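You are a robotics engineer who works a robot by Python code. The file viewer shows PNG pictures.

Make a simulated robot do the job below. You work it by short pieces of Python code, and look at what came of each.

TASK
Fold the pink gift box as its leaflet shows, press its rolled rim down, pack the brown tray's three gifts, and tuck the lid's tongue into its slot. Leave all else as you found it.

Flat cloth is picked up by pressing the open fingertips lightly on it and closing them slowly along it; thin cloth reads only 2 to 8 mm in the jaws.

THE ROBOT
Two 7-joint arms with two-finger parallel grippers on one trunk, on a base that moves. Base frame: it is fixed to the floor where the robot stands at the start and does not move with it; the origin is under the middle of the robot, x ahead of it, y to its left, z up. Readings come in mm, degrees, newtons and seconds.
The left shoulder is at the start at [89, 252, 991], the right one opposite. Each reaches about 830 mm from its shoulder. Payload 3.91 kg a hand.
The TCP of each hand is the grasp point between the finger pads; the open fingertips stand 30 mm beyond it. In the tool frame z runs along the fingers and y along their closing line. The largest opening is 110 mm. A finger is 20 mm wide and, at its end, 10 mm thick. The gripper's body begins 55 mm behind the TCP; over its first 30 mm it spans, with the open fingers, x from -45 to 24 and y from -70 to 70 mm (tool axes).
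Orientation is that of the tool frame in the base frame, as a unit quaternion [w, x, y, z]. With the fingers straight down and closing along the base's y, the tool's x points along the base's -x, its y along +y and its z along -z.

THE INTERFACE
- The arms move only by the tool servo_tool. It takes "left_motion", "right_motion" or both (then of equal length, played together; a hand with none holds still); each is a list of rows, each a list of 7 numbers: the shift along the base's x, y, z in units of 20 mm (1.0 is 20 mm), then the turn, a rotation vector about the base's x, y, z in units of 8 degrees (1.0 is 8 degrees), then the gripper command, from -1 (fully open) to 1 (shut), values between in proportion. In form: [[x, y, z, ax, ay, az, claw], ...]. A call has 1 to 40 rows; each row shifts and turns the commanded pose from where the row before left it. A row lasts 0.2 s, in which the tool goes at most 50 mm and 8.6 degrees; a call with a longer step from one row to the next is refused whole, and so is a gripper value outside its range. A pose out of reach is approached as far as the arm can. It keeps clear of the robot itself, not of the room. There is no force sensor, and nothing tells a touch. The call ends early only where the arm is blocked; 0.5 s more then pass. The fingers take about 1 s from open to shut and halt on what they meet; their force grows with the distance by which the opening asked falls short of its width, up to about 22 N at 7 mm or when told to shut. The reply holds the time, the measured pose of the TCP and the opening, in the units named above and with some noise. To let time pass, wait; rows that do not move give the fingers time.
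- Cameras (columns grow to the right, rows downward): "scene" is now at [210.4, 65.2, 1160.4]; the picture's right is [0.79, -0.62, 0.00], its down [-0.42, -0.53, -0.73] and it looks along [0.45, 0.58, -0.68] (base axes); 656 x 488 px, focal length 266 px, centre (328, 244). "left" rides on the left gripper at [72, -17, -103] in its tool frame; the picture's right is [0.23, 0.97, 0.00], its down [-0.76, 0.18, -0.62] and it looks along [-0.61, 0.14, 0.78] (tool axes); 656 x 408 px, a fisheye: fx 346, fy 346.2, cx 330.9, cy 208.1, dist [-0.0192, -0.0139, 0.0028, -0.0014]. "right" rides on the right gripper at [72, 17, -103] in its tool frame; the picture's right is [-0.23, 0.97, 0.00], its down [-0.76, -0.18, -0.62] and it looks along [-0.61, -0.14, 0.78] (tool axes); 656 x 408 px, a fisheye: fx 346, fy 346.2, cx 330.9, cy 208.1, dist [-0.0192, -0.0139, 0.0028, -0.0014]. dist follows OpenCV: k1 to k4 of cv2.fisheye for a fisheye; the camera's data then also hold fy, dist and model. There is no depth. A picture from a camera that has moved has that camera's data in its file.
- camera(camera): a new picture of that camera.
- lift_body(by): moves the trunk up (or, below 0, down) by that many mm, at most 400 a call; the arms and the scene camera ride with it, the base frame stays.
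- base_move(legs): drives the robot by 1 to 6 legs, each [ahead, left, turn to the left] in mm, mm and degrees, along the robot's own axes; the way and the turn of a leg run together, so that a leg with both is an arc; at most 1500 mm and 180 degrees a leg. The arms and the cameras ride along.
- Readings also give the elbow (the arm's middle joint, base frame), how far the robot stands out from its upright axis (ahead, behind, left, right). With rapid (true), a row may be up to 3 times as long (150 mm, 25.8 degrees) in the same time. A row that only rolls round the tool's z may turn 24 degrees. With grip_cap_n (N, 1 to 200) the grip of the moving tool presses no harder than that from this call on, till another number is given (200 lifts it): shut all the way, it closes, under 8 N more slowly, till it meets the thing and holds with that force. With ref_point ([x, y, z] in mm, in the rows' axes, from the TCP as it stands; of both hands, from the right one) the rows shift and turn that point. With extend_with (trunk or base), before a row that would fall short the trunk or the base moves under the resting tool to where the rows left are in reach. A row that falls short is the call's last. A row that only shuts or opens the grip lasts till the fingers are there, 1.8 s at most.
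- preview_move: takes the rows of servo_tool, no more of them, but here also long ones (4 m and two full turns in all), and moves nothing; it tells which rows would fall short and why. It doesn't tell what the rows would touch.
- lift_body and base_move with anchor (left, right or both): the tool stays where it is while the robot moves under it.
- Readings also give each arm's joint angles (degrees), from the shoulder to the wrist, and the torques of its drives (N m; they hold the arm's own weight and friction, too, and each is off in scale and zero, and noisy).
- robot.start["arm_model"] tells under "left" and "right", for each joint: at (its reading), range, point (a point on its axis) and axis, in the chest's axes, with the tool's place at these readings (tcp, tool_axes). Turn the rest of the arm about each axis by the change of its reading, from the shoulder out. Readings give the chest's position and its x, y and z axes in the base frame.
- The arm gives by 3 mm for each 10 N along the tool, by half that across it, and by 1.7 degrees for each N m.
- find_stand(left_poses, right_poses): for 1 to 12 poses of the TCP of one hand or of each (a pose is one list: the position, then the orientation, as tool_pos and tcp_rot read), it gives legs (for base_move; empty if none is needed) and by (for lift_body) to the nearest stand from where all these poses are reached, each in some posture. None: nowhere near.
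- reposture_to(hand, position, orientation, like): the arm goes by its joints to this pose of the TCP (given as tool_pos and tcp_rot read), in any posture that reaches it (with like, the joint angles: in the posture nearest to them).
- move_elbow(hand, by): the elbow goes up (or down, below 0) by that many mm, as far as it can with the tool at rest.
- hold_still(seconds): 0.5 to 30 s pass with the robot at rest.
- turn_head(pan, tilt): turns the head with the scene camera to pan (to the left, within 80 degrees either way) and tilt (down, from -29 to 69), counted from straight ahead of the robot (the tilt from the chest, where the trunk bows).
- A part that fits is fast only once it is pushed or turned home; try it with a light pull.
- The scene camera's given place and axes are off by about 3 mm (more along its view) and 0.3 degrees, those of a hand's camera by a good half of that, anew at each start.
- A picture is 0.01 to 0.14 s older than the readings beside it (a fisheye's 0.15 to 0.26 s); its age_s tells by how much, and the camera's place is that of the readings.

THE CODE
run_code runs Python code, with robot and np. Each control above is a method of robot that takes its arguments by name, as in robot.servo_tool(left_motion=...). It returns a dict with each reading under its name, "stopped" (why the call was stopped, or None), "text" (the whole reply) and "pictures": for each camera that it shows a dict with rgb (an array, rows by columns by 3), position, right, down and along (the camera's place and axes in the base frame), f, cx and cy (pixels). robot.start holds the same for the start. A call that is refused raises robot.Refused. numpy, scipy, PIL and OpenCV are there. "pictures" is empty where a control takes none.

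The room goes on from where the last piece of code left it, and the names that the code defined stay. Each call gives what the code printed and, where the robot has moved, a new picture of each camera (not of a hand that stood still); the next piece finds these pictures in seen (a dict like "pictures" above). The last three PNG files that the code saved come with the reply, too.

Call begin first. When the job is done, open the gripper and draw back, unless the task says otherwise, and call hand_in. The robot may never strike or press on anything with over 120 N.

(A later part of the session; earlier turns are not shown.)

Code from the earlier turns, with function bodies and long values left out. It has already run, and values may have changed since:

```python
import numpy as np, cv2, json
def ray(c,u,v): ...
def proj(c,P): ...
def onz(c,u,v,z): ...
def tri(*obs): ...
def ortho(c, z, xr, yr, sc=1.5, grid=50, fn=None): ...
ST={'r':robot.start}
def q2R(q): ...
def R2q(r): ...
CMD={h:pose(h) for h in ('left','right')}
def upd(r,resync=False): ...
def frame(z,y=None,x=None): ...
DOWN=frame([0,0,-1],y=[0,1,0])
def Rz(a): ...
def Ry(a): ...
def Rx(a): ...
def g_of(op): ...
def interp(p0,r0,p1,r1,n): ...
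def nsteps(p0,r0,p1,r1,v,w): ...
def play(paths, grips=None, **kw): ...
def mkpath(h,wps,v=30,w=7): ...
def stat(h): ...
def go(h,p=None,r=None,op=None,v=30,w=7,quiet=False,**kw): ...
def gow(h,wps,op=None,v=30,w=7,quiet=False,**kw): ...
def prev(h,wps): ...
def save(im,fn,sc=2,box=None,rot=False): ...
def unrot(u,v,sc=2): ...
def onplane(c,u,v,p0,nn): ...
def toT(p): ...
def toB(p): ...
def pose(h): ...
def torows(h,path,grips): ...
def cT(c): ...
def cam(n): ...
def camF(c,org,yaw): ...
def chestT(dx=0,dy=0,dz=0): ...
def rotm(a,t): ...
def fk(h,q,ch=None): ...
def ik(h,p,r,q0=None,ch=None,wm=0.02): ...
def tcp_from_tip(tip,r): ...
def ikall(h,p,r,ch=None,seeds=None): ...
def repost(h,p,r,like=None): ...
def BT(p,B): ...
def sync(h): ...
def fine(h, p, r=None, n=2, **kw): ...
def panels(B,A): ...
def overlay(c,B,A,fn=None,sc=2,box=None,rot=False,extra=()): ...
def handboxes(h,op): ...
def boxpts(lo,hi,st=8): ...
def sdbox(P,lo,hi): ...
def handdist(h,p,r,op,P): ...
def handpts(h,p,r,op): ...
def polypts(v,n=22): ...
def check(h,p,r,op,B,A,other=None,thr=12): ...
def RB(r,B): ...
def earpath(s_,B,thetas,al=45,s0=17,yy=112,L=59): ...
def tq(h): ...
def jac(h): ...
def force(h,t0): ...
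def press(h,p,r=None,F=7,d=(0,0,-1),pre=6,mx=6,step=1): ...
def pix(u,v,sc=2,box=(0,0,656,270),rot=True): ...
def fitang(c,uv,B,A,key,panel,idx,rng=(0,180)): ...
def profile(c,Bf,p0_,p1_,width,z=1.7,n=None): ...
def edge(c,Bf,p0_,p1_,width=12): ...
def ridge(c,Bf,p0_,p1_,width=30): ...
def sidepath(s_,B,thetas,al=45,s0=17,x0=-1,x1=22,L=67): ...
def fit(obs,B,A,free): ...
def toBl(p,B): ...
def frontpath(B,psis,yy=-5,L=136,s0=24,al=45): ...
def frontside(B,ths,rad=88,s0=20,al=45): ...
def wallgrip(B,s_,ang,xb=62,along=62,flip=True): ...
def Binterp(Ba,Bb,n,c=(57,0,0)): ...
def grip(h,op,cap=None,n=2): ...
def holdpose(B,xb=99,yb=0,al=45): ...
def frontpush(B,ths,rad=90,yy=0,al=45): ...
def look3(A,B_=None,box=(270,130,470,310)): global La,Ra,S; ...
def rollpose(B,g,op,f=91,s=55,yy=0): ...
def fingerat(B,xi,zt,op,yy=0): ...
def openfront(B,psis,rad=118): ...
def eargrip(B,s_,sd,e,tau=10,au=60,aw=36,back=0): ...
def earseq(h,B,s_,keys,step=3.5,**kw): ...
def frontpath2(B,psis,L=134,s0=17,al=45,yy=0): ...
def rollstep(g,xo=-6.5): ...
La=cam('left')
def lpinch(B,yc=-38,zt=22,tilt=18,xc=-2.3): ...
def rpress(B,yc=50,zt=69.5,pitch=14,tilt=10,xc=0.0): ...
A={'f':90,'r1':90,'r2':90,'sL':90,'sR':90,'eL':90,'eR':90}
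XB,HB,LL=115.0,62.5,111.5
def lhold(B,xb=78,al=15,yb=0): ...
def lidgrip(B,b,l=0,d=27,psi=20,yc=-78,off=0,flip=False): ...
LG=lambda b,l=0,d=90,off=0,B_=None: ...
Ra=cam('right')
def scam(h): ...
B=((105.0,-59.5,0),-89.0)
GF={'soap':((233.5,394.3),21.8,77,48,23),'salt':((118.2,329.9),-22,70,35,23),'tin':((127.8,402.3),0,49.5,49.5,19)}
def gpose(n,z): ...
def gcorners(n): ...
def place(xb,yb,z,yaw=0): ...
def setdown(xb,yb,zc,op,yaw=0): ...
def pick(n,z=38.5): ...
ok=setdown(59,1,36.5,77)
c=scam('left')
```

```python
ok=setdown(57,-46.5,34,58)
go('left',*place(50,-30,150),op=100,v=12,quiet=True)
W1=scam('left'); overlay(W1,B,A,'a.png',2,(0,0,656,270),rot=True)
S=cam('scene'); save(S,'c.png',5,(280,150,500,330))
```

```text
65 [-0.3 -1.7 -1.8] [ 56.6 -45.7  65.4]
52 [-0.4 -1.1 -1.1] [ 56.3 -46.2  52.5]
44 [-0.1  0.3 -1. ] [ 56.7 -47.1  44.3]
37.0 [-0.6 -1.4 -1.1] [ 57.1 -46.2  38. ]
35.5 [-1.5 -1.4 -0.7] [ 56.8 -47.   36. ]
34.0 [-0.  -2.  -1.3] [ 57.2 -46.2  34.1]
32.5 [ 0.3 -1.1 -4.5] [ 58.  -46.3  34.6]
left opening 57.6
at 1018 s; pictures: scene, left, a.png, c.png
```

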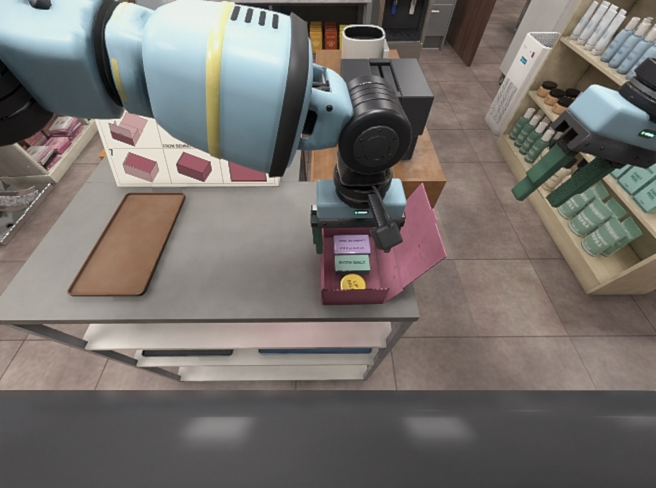

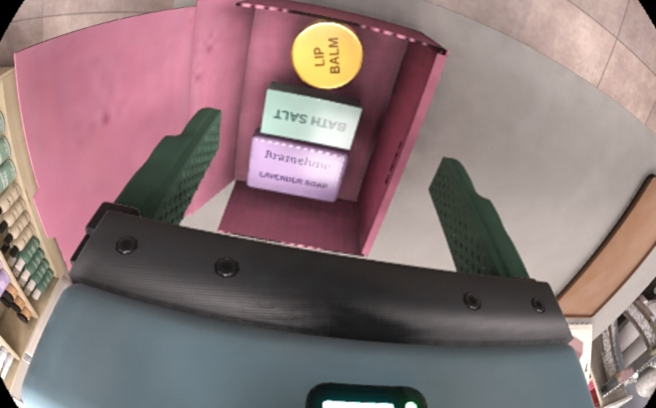

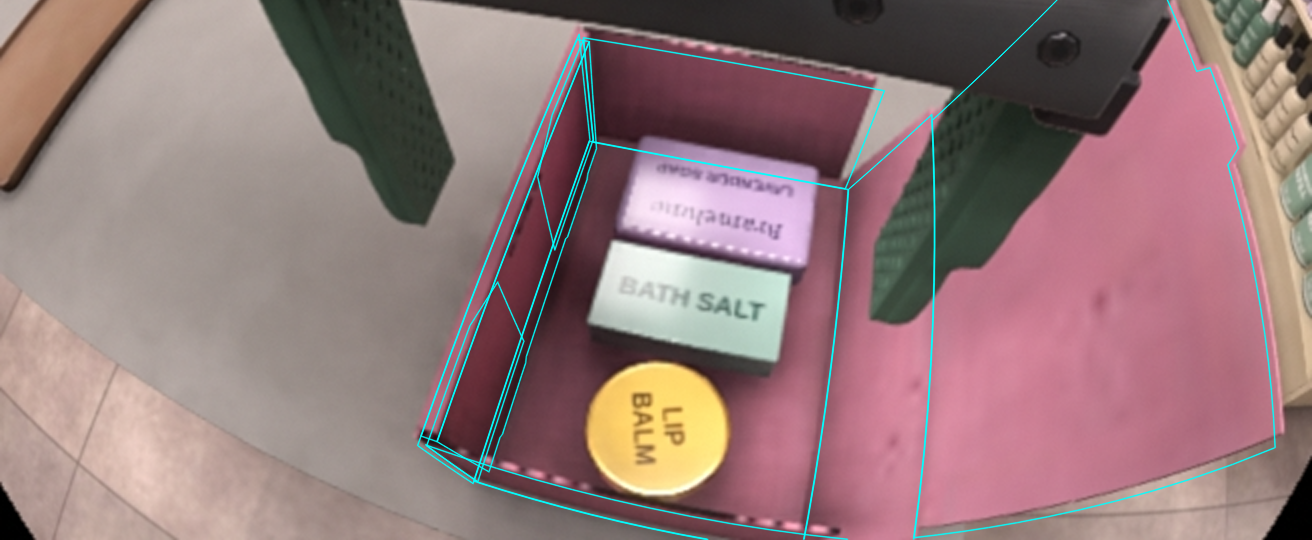

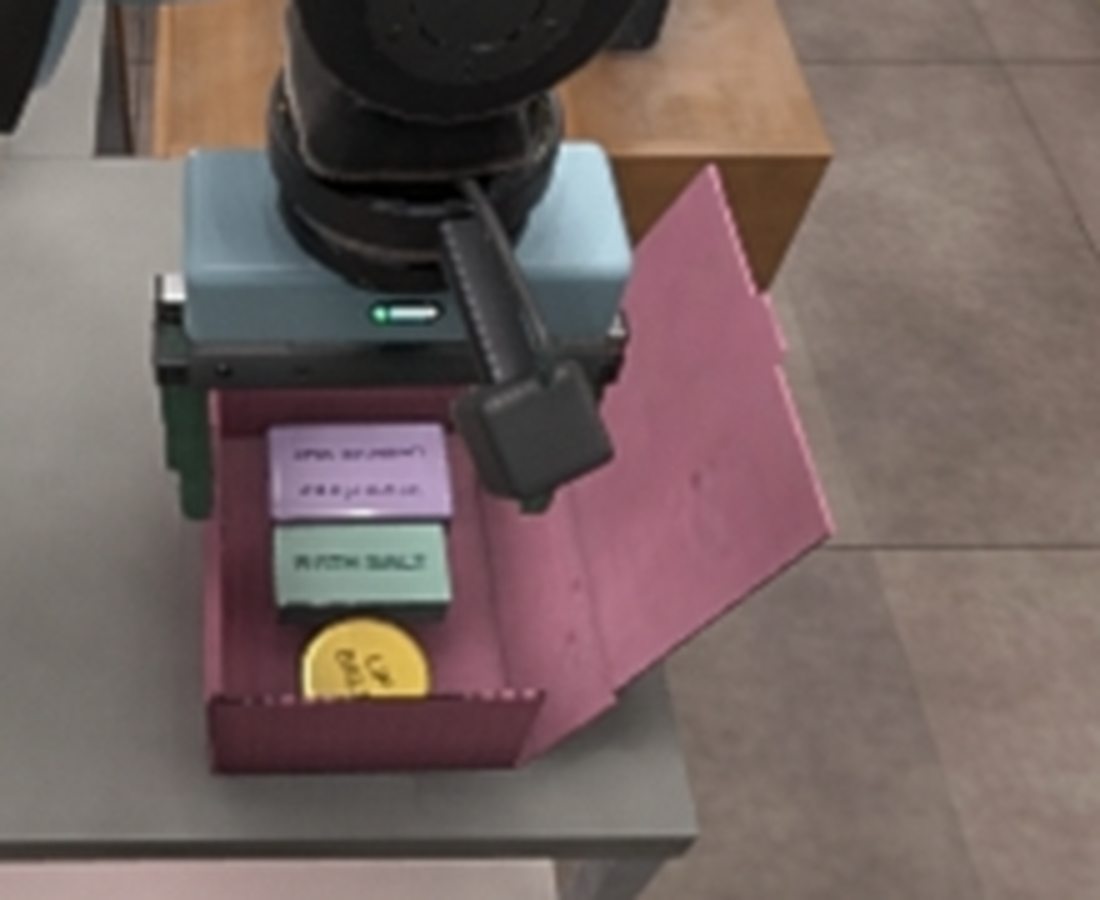

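```python
XB=114.5
_p0=panels
def panels(B,A):
    a=lambda k:np.radians(A.get(k,0)); P={}
    P['floor']=np.array([[-5,-80,0],[XB,-80,0],[XB,80,0],[-5,80,0]],float)
    for s_,n in((1,'L'),(-1,'R')):
        P['side'+n]=np.array([[-2.5,s_*80.3,0],[111,s_*80.3,0],[111,s_*80.3,67.8],[-2.5,s_*80.3,67.8]],float)
    P['front']=np.array([[-5.5,-81,0],[-5.5,81,0],[-5.5,81,67.8],[-5.5,-81,67.8]],float)
    P['rim']=np.array([[-5.5,-78,67.8],[-5.5,78,67.8],[1,78,67.8],[1,-78,67.8]],float)
    P['inner']=np.array([[1,-78,67.8],[1,78,67.8],[1,75,0],[1,-75,0]],float)
    P['slot']=np.array([[1,-16,63.8],[1,16,63.8],[1,16,60],[1,-16,60]],float)
    def strip(o,t,sg,prof):
        d=np.array([sg*np.cos(t),0,np.sin(t)]);return np.array([o+l*d+[0,y,0] for l,y in prof]),d
    o=np.array([XB,0,0]);t=a('b');P['back'],d=strip(o,t,1,[(0,-80),(HB,-80),(HB,80),(0,80)]);o=o+HB*d
    t+=a('l');P['lid'],d=strip(o,t,1,[(0,-77),(LL,-77),(LL,-14),(LL+4,-12),(LL+4,12),(LL,14),(LL,77),(0,77)])
    return {k:BT(v+[0,0,1.2],B) for k,v in P.items()}
def lidpush(B,b,phi,s,al,off=0,yb=0):
    # s: distance of the tip centre from the lid hinge, along the lid
    h=np.array([XB+HB*np.cos(np.radians(b)),yb,1.2+HB*np.sin(np.radians(b))])
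    u=np.array([np.cos(np.radians(phi)),0,np.sin(np.radians(phi))]); n=np.array([u[2],0,-u[0]])
    r=Rz(180)*Ry(-al)*DOWN
    e=abs(r.apply([10,0,0])@n)
    tip=h+s*u+n*(0.85+e+off)
    return BT(tip-r.apply([0,0,30]),B),RB(r,B)
def lrim(B,al=27,xc=-5.5,zc=69,tx=-4):
    r=RB(Ry(-al)*DOWN,B); return BT((xc,0,zc),B)-r.apply([tx,0,30]),r
A={'b':69.5,'l':0}
pl,rl_=lrim(B); print(pl,ik('left',pl,rl_)[:3])
seq=[(69.5,69.5,50,72),(80,85,50,66),(92,100,50,58),(92,120,50,48),(92,140,50,38),(90,155,50,30),(84,168,50,25),(83,180,50,25),(90,180,50,25)]
q=None
for b,phi,s,al in seq:
    p,r=lidpush(B,b,phi,s,al); q,e,m,_=ik('right',p,r,q)
    AA={'b':b,'l':phi-b}
    print(b,phi,p,q,round(m),check('right',p,r,56,B,AA,other=(pl,rl_,80),thr=14),[k for k in check('left',pl,rl_,80,B,AA,thr=14) if 'lid' in k])
overlay(W1,B,A,'a.png',2,(0,0,656,270),rot=True);
```

```text
[104.6 -36.8  93.9] (array([113.3,  32.3, -96.2, 107.2,  91.3, -56.8, -15.9]), np.float64(0.01899707655501241), np.float64(36.78308992714244))
69.5 69.5 [ 108.3 -248.5  113.4] [ 51.5  42.2 -22.1 101.1 113.9 -73.7 -66.8] 41 ['lid~tip+ 1.0', 'OTHER tip- 163'] []
80 85 [ 107.8 -222.3  124.3] [ 57.3  43.3 -28.6 105.3 108.6 -70.7 -58.8] 39 ['lid~tip+ 0.9', 'OTHER tip+ 140'] []
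92 100 [ 107.3 -193.1  129.6] [ 67.9  45.4 -41.3 108.6 103.5 -66.6 -49.7] 35 ['lid~tip+ 0.9', 'OTHER tip+ 115'] []
92 120 [ 107.  -171.6  128.5] [ 82.2  46.4 -57.5 110.3  98.8 -64.1 -40.1] 34 ['lid~tip+ 0.9', 'OTHER tip+ 94'] []
92 140 [ 106.6 -152.7  120.4] [ 94.3  43.6 -71.  110.3  94.  -64.7 -31.2] 34 ['lid~tip+ 0.9', 'OTHER tip- 74'] []
90 155 [ 106.5 -144.4  112.4] [101.   40.1 -78.4 109.6  90.9 -67.5 -25.5] 34 ['lid~tip+ 1.1', 'OTHER tip+ 65'] []
84 168 [ 106.5 -144.9  104. ] [103.9  38.3 -82.2 108.9  89.3 -69.6 -23.1] 35 ['lid~tip+ 1.3', 'OTHER tip+ 65'] []
83 180 [ 106.5 -144.3   95.5] [102.8  38.1 -82.2 108.6  88.3 -69.2 -23.3] 35 ['lid~tip+ 1.4', 'OTHER tip+ 63'] ['lid~tip- 13.7']
90 180 [ 106.3 -136.7   96. ] [103.   37.  -82.4 108.3  87.9 -69.2 -22.5] 36 ['lid~tip+ 1.4', 'OTHER tip+ 56'] ['lid~tip- 8.6']
at 1018 s; pictures: a.png
```

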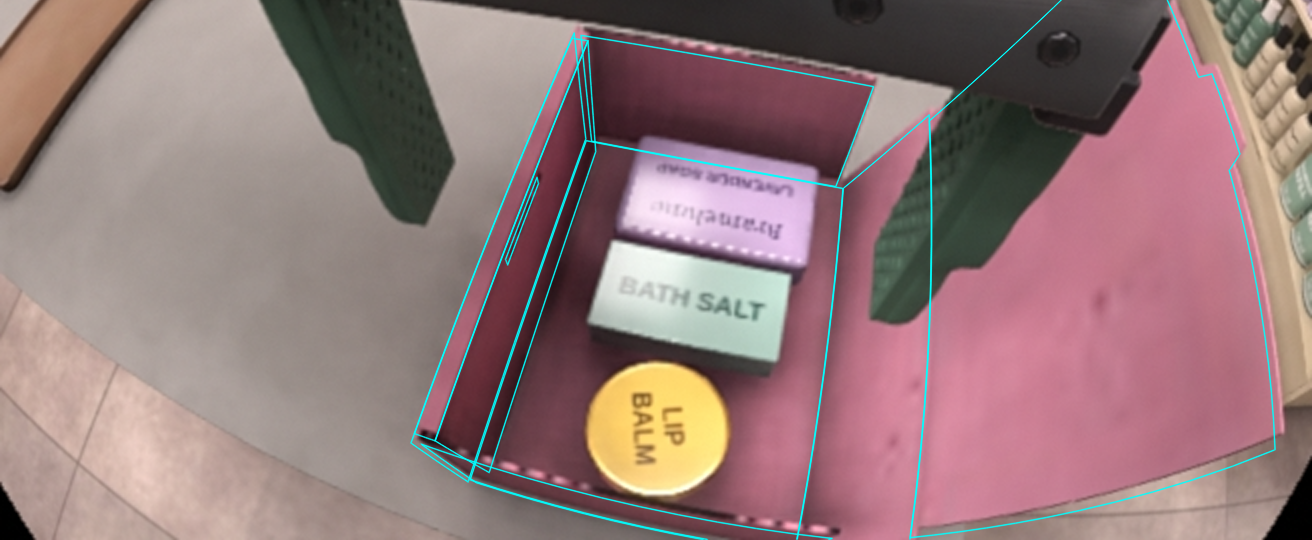

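```python
gow('left',[(np.array([95,0,155.]),CMD['left'][1]),(pl+[0,25,50],rl_)],op=84,v=20,w=7,quiet=True)
go('left',pl+[0,0,8],v=8)
pa,ra=lidpush(B,69.5,69.5,50,72,off=25)
wps=[(np.array([108,-340,190.]),lidpush(B,69.5,69.5,50,45)[1]),(pa+[0,-30,0],ra),(pa,ra)]
for p,r in mkpath('right',wps,25,10): 
    c=check('right',p,r,56,B,A,thr=22)
    if c: print(p,c)
prev('right',wps)
c=scam('left'); overlay(c,B,A,'a.png',2,(0,0,656,270),rot=True)
c=cam('right'); overlay(c,B,A,'b.png',4,(400,0,656,200),rot=True)
```

```text
left p [104.2 -37.2 102.3] err [-0.4 -0.4  0.4] rerr [-0.1  0.2  0.2] open 84.1 j [ 121.6   31.1 -105.1  107.7   96.8  -50.3  -15.8]
every row is in reach
at 1025 s; pictures: scene, left, a.png, b.png
```

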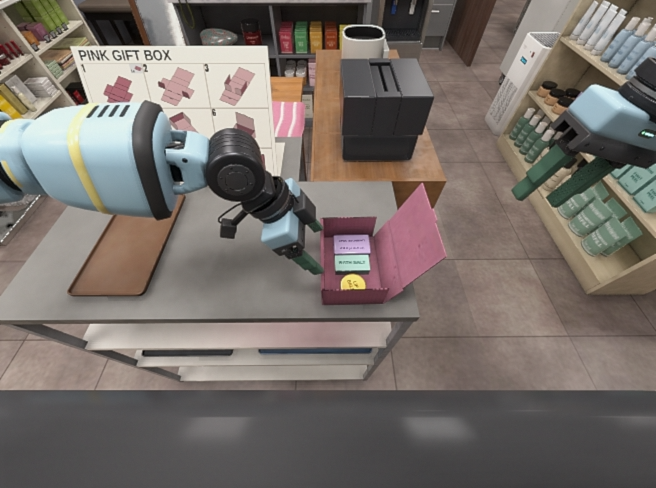

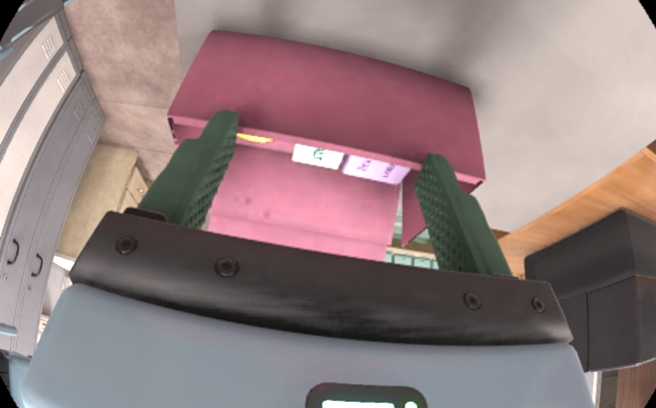

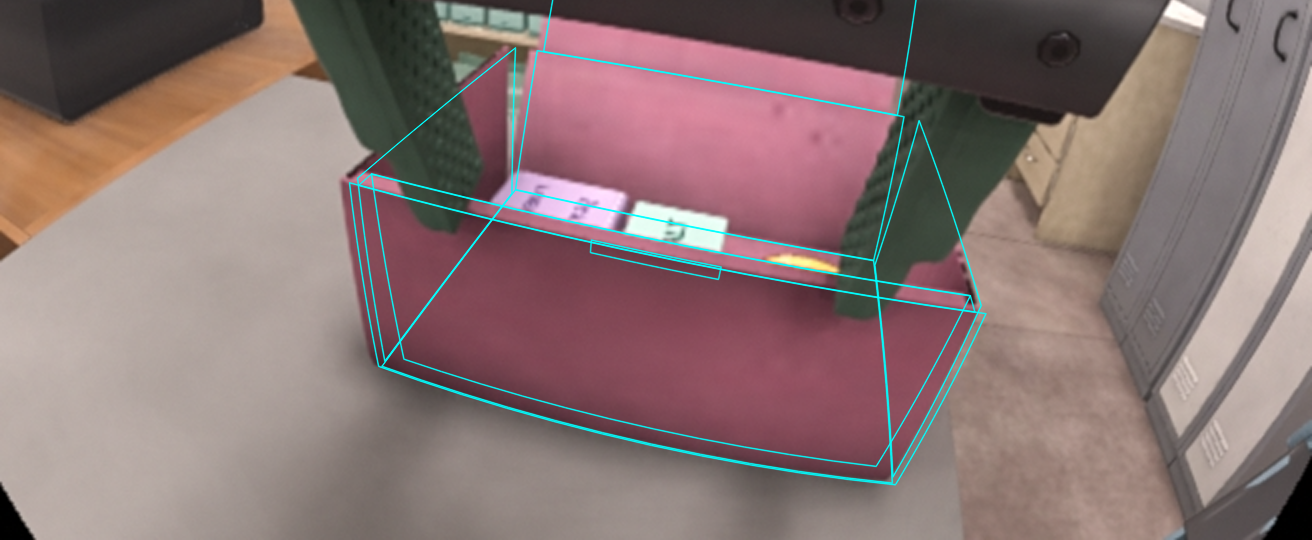

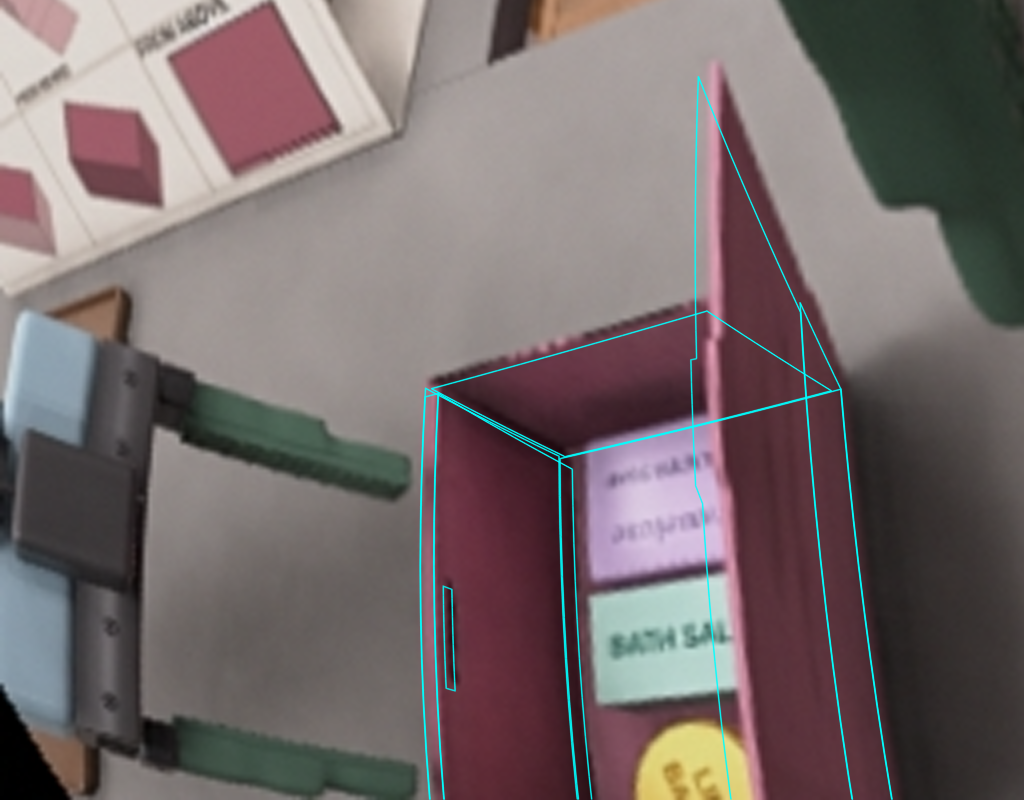

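```python
B=((106.8,-59.5,0),-89.0)
pl,rl_=lrim(B,tx=-3)
press('left',pl,rl_,F=7,pre=6,mx=7,step=1.5)
gow('right',wps,op=56,v=20,w=6,quiet=True)
def lidpath(keys,n):
    keys=np.array(keys,float); out=[]
    for k0,k1,m in zip(keys[:-1],keys[1:],n):
        for t in np.linspace(0,1,m+1)[1:]: out.append(lidpush(B,*(k0+(k1-k0)*t)))
    return out
go('right',*lidpush(B,69.5,69.5,50,72,off=3),v=6,quiet=True); t0=tq('right')
play({'right':lidpath([(69.5,69.5,50,72,3),(80,85,50,66,0),(91,100,50,58,0)],[7,7])}); print(force('right',t0))
A={'b':91,'l':9}
look3(A,box=(280,150,500,330))
```

```text
press left depth 5.0 force [-0.3  0.7 -7.6]
left p [106.9 -37.4  93.6] err [0.5 0.3 4.2] rerr [-0.5  0.   0.2] open 84.1 j [ 120.3   31.  -105.1  106.9   96.1  -49.6  -16.5]
[ 5.7  9.  -0.5]
at 1039 s; pictures: scene, right, left, a.png, b.png, c.png
```

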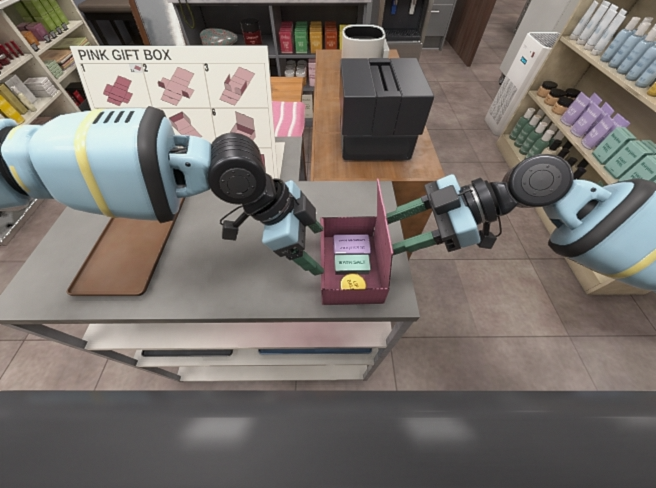

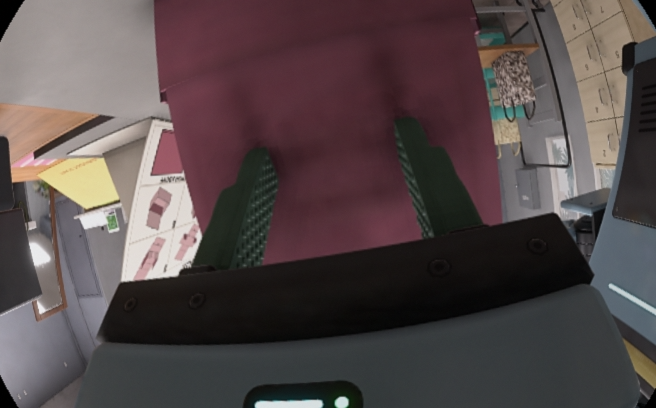

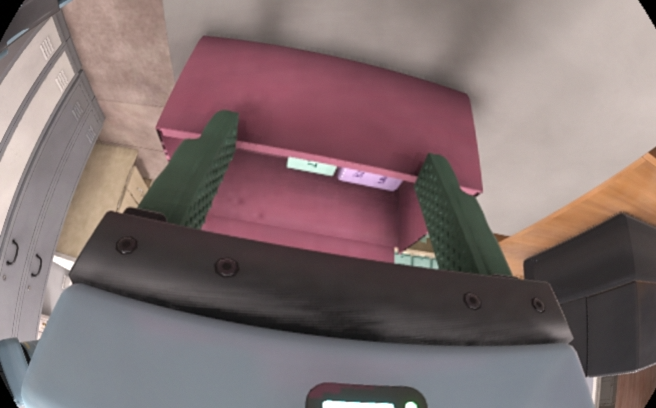

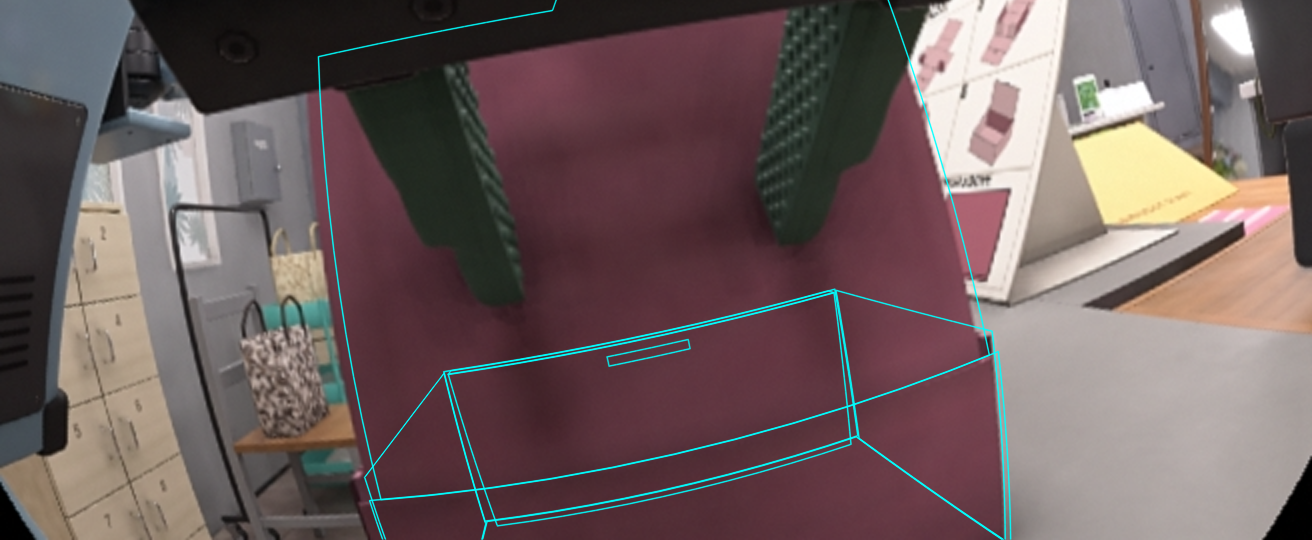

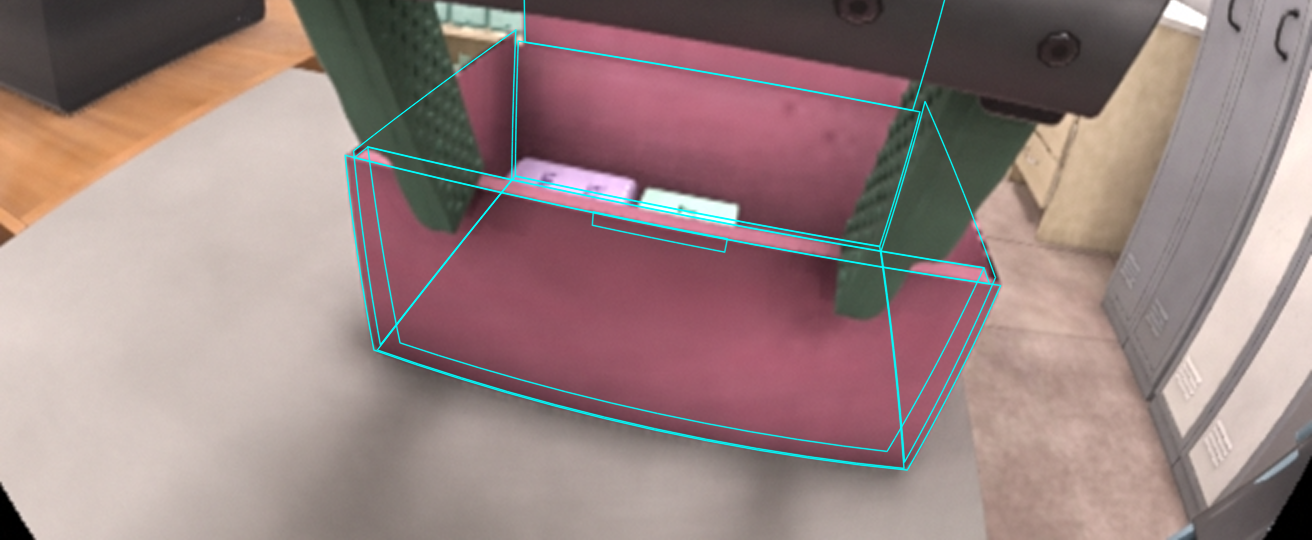

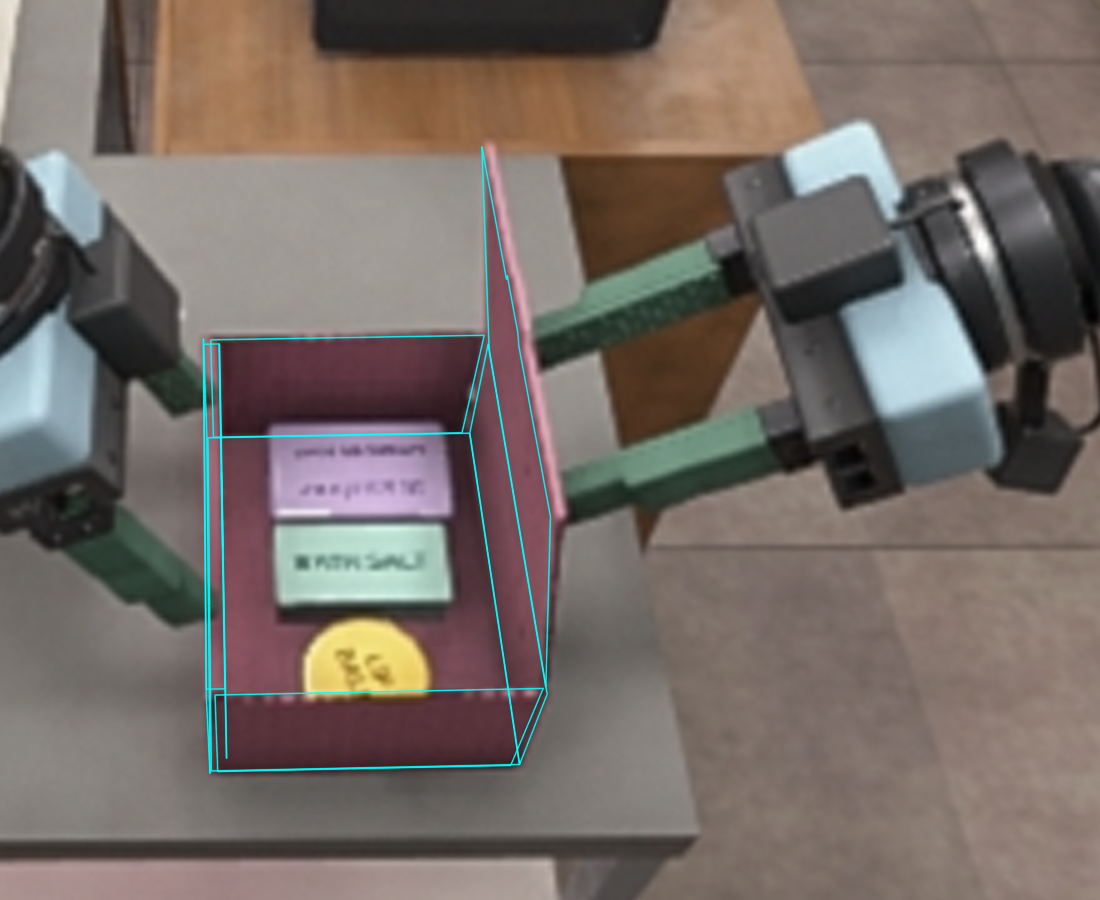

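```python
play({'right':lidpath([(91,100,50,58,0),(91,120,50,48,0),(90,140,50,38,0),(88,152,50,31,0)],[6,6,4])})
A={'b':88,'l':64}
look3(A,box=(280,150,500,330)); stat('right'); stat('left')
```

```text
right p [ 108.6 -148.7  116. ] err [ 0.2 -0.6  1.9] rerr [-0.1  0.3  0.1] open 55.4 j [ 95.   40.1 -70.6 109.5  89.2 -71.9 -26.9]
left p [107.  -37.3  93.4] err [0.6 0.4 4. ] rerr [-0.4 -0.1  0.2] open 84.1 j [ 120.3   31.  -105.1  106.8   96.1  -49.6  -16.6]
at 1043 s; pictures: scene, right, a.png, b.png, c.png
```

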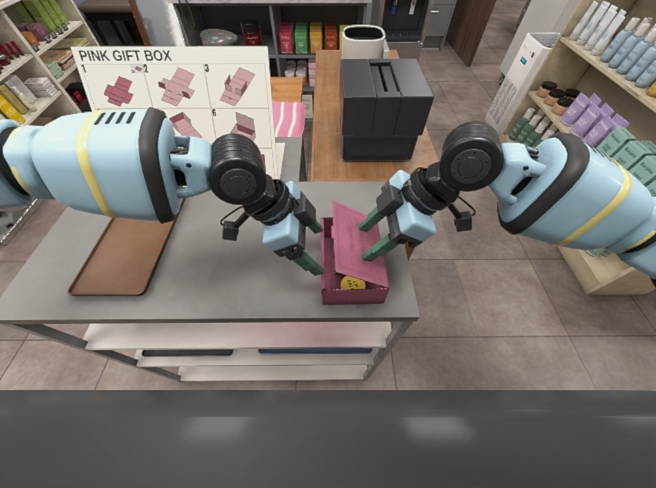

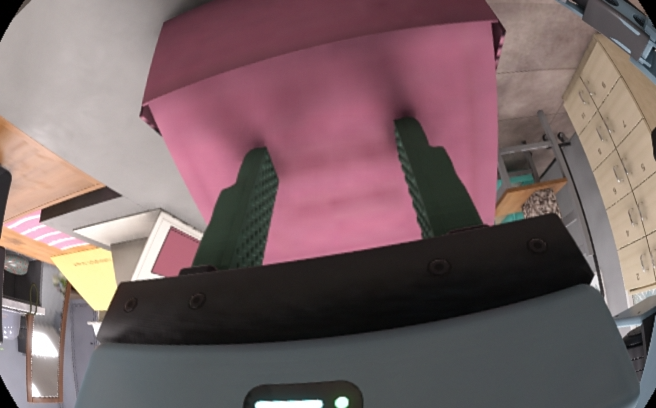

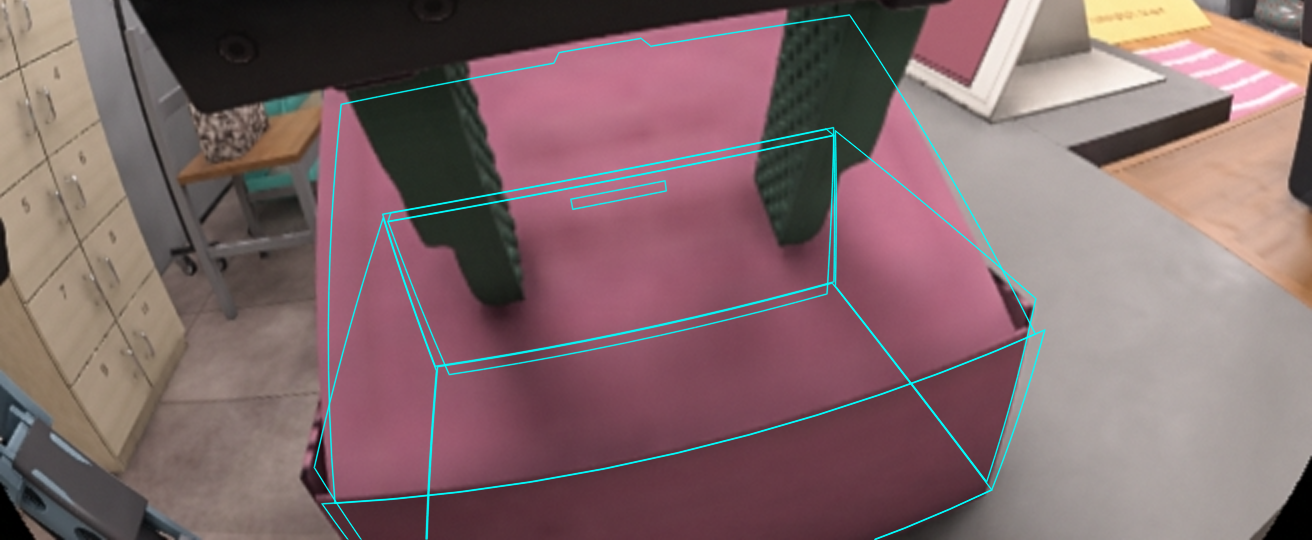

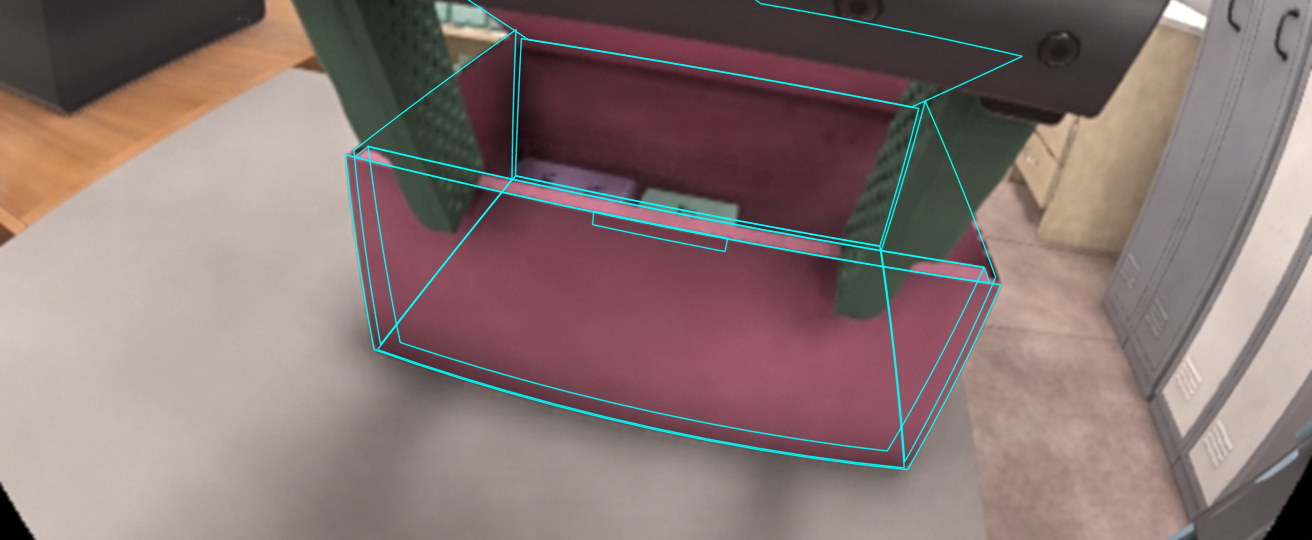

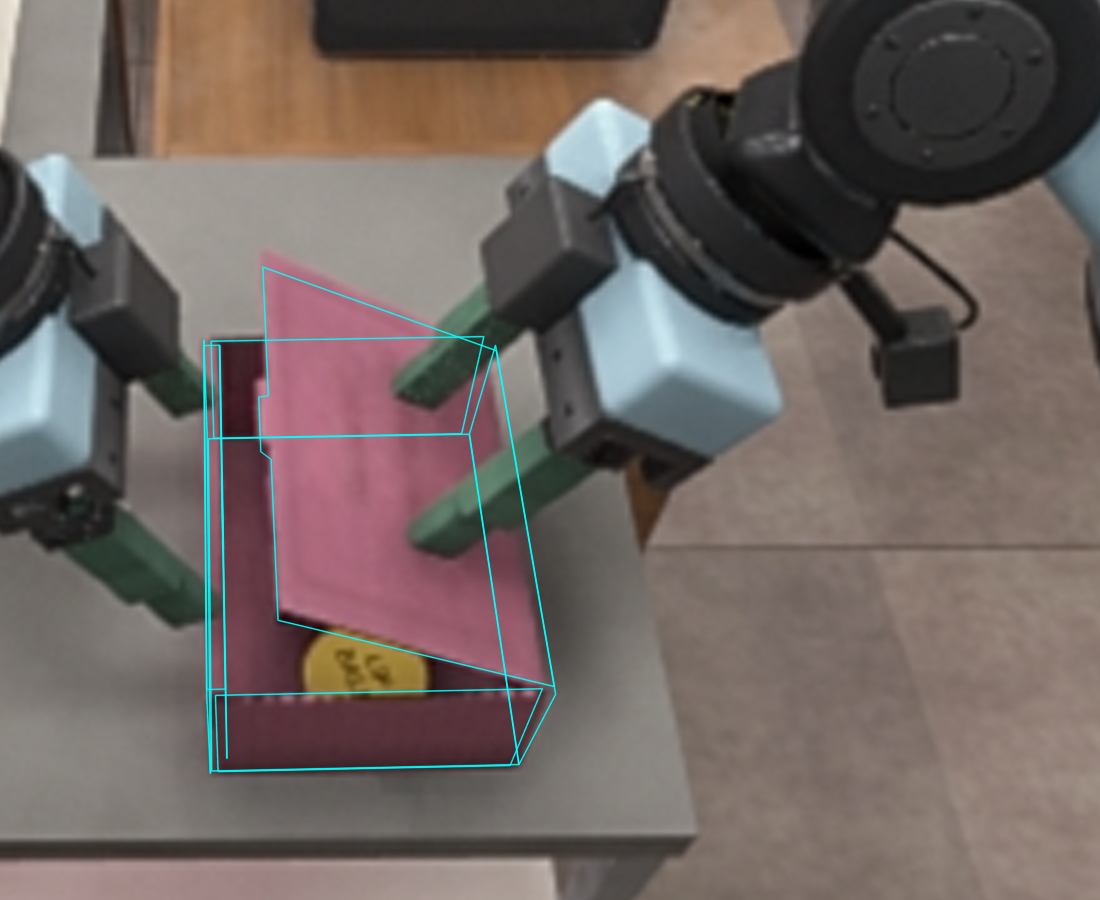

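```python
play({'right':lidpath([(88,152,50,31,0),(80,164,50,26,0),(78,171,50,25,0)],[6,4])})
A={'b':82,'l':86}
def look4(A,rb=(200,110,420,230),lb=(220,90,440,210)):
    global Ra,La,S
    upd(robot.hold_still(seconds=0.5)); Ra=cam('right');La=cam('left');S=cam('scene')
    overlay(Ra,B,A,'a.png',2,(0,0,656,270),rot=True)
    im=np.concatenate([Ra['rgb'][rb[1]:rb[3],rb[0]:rb[2]][::-1,::-1],La['rgb'][lb[1]:lb[3],lb[0]:lb[2]][::-1,::-1]],0); save(im,'b.png',5)
    overlay(S,B,A,'c.png',7,(300,195,420,315))
look4(A); stat('right')
```

```text
right p [ 108.2 -153.   103.1] err [-0.2 -2.1  2.2] rerr [-0.1  0.1  0.2] open 55.4 j [ 96.5  38.3 -73.1 108.9  86.  -75.6 -24.9]
at 1046 s; pictures: scene, right, a.png, b.png, c.png
```

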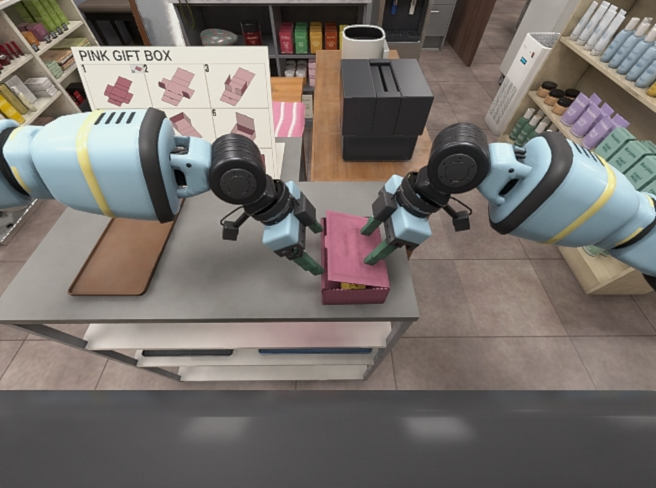

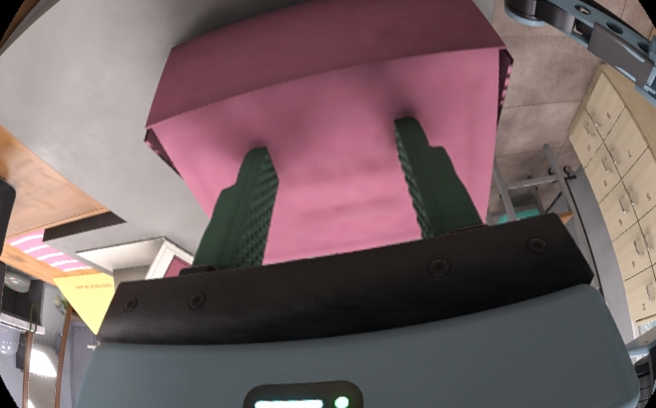

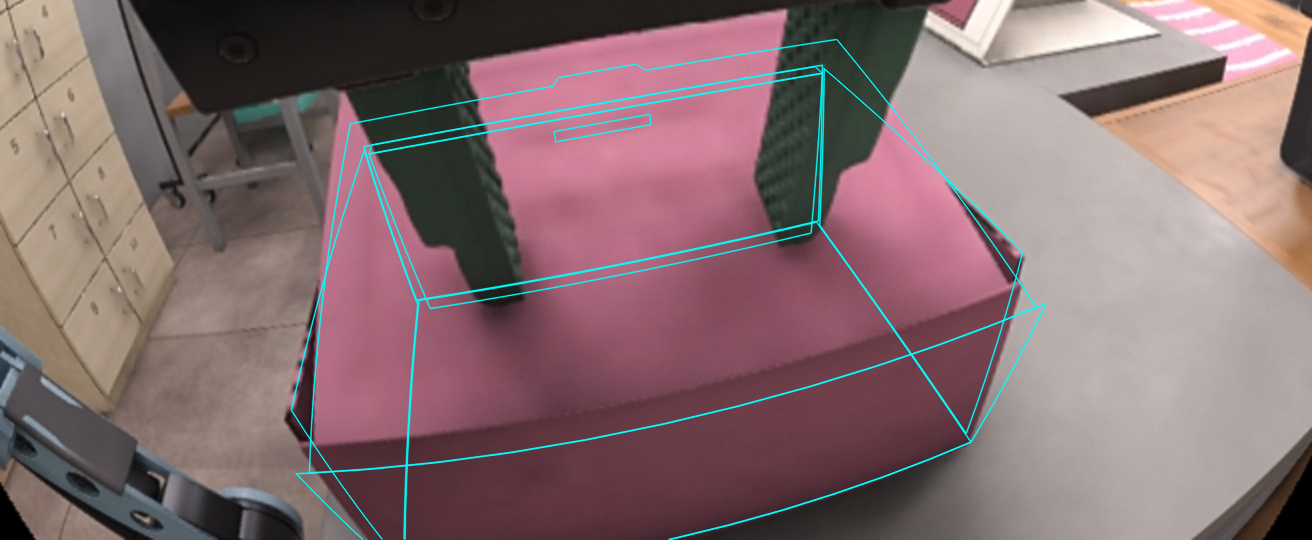

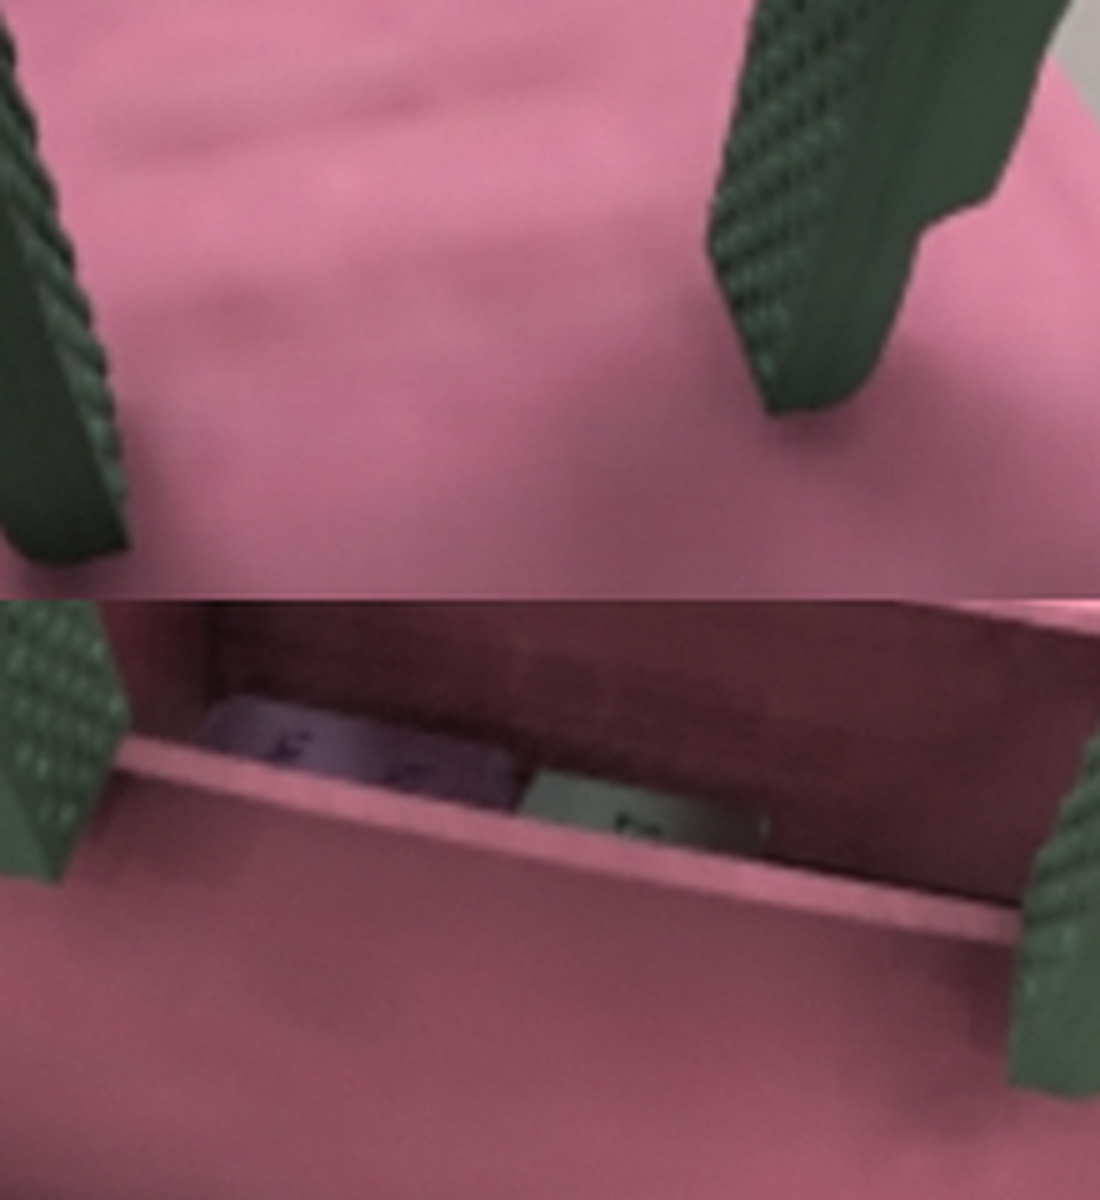

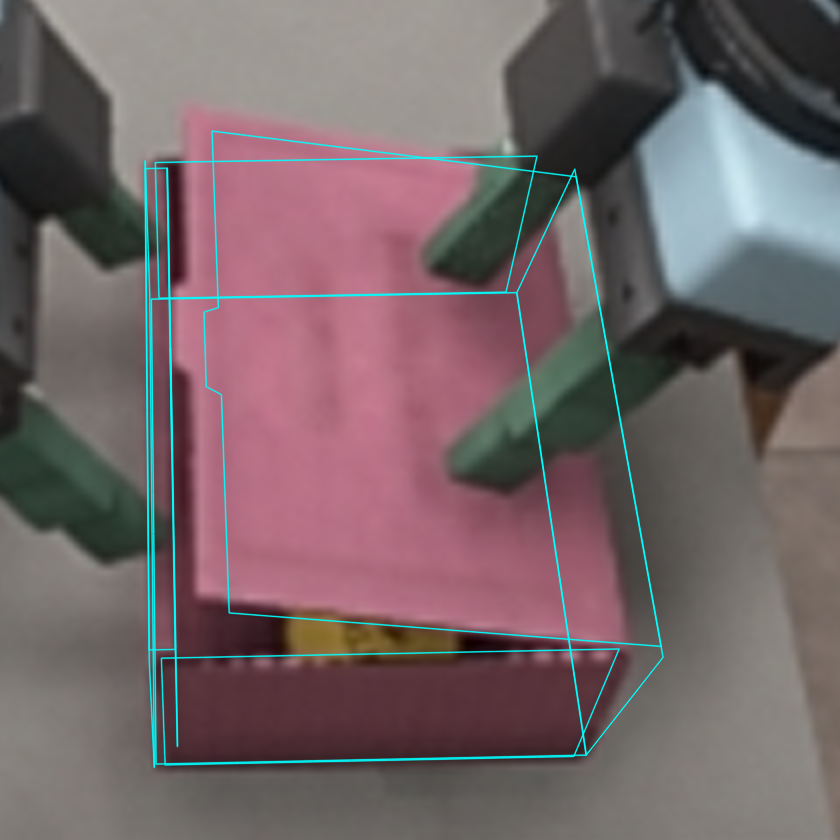

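```python
def corner():
    p,r=pose('right'); return toBl(p+r.apply([10,0,30]),B)
def rmove(dx=0,dz=0,v=1.0):
    p,r=CMD['right']; go('right',p+BT((dx,0,dz),B)-BT((0,0,0),B),r,v=v,quiet=True); print('corner',corner(),'cmd',toBl(CMD['right'][0]+CMD['right'][1].apply([10,0,30]),B))
print(corner())
rmove(0,-4.0,1.0)
A={'b':91,'l':83}
look4(A,rb=(200,150,420,270))
```

```text
[89.9 -0.3 71.7]
corner [90.2 -0.3 66.7] cmd [87.7 -0.  65.5]
at 1048 s; pictures: scene, right, a.png, b.png, c.png
```

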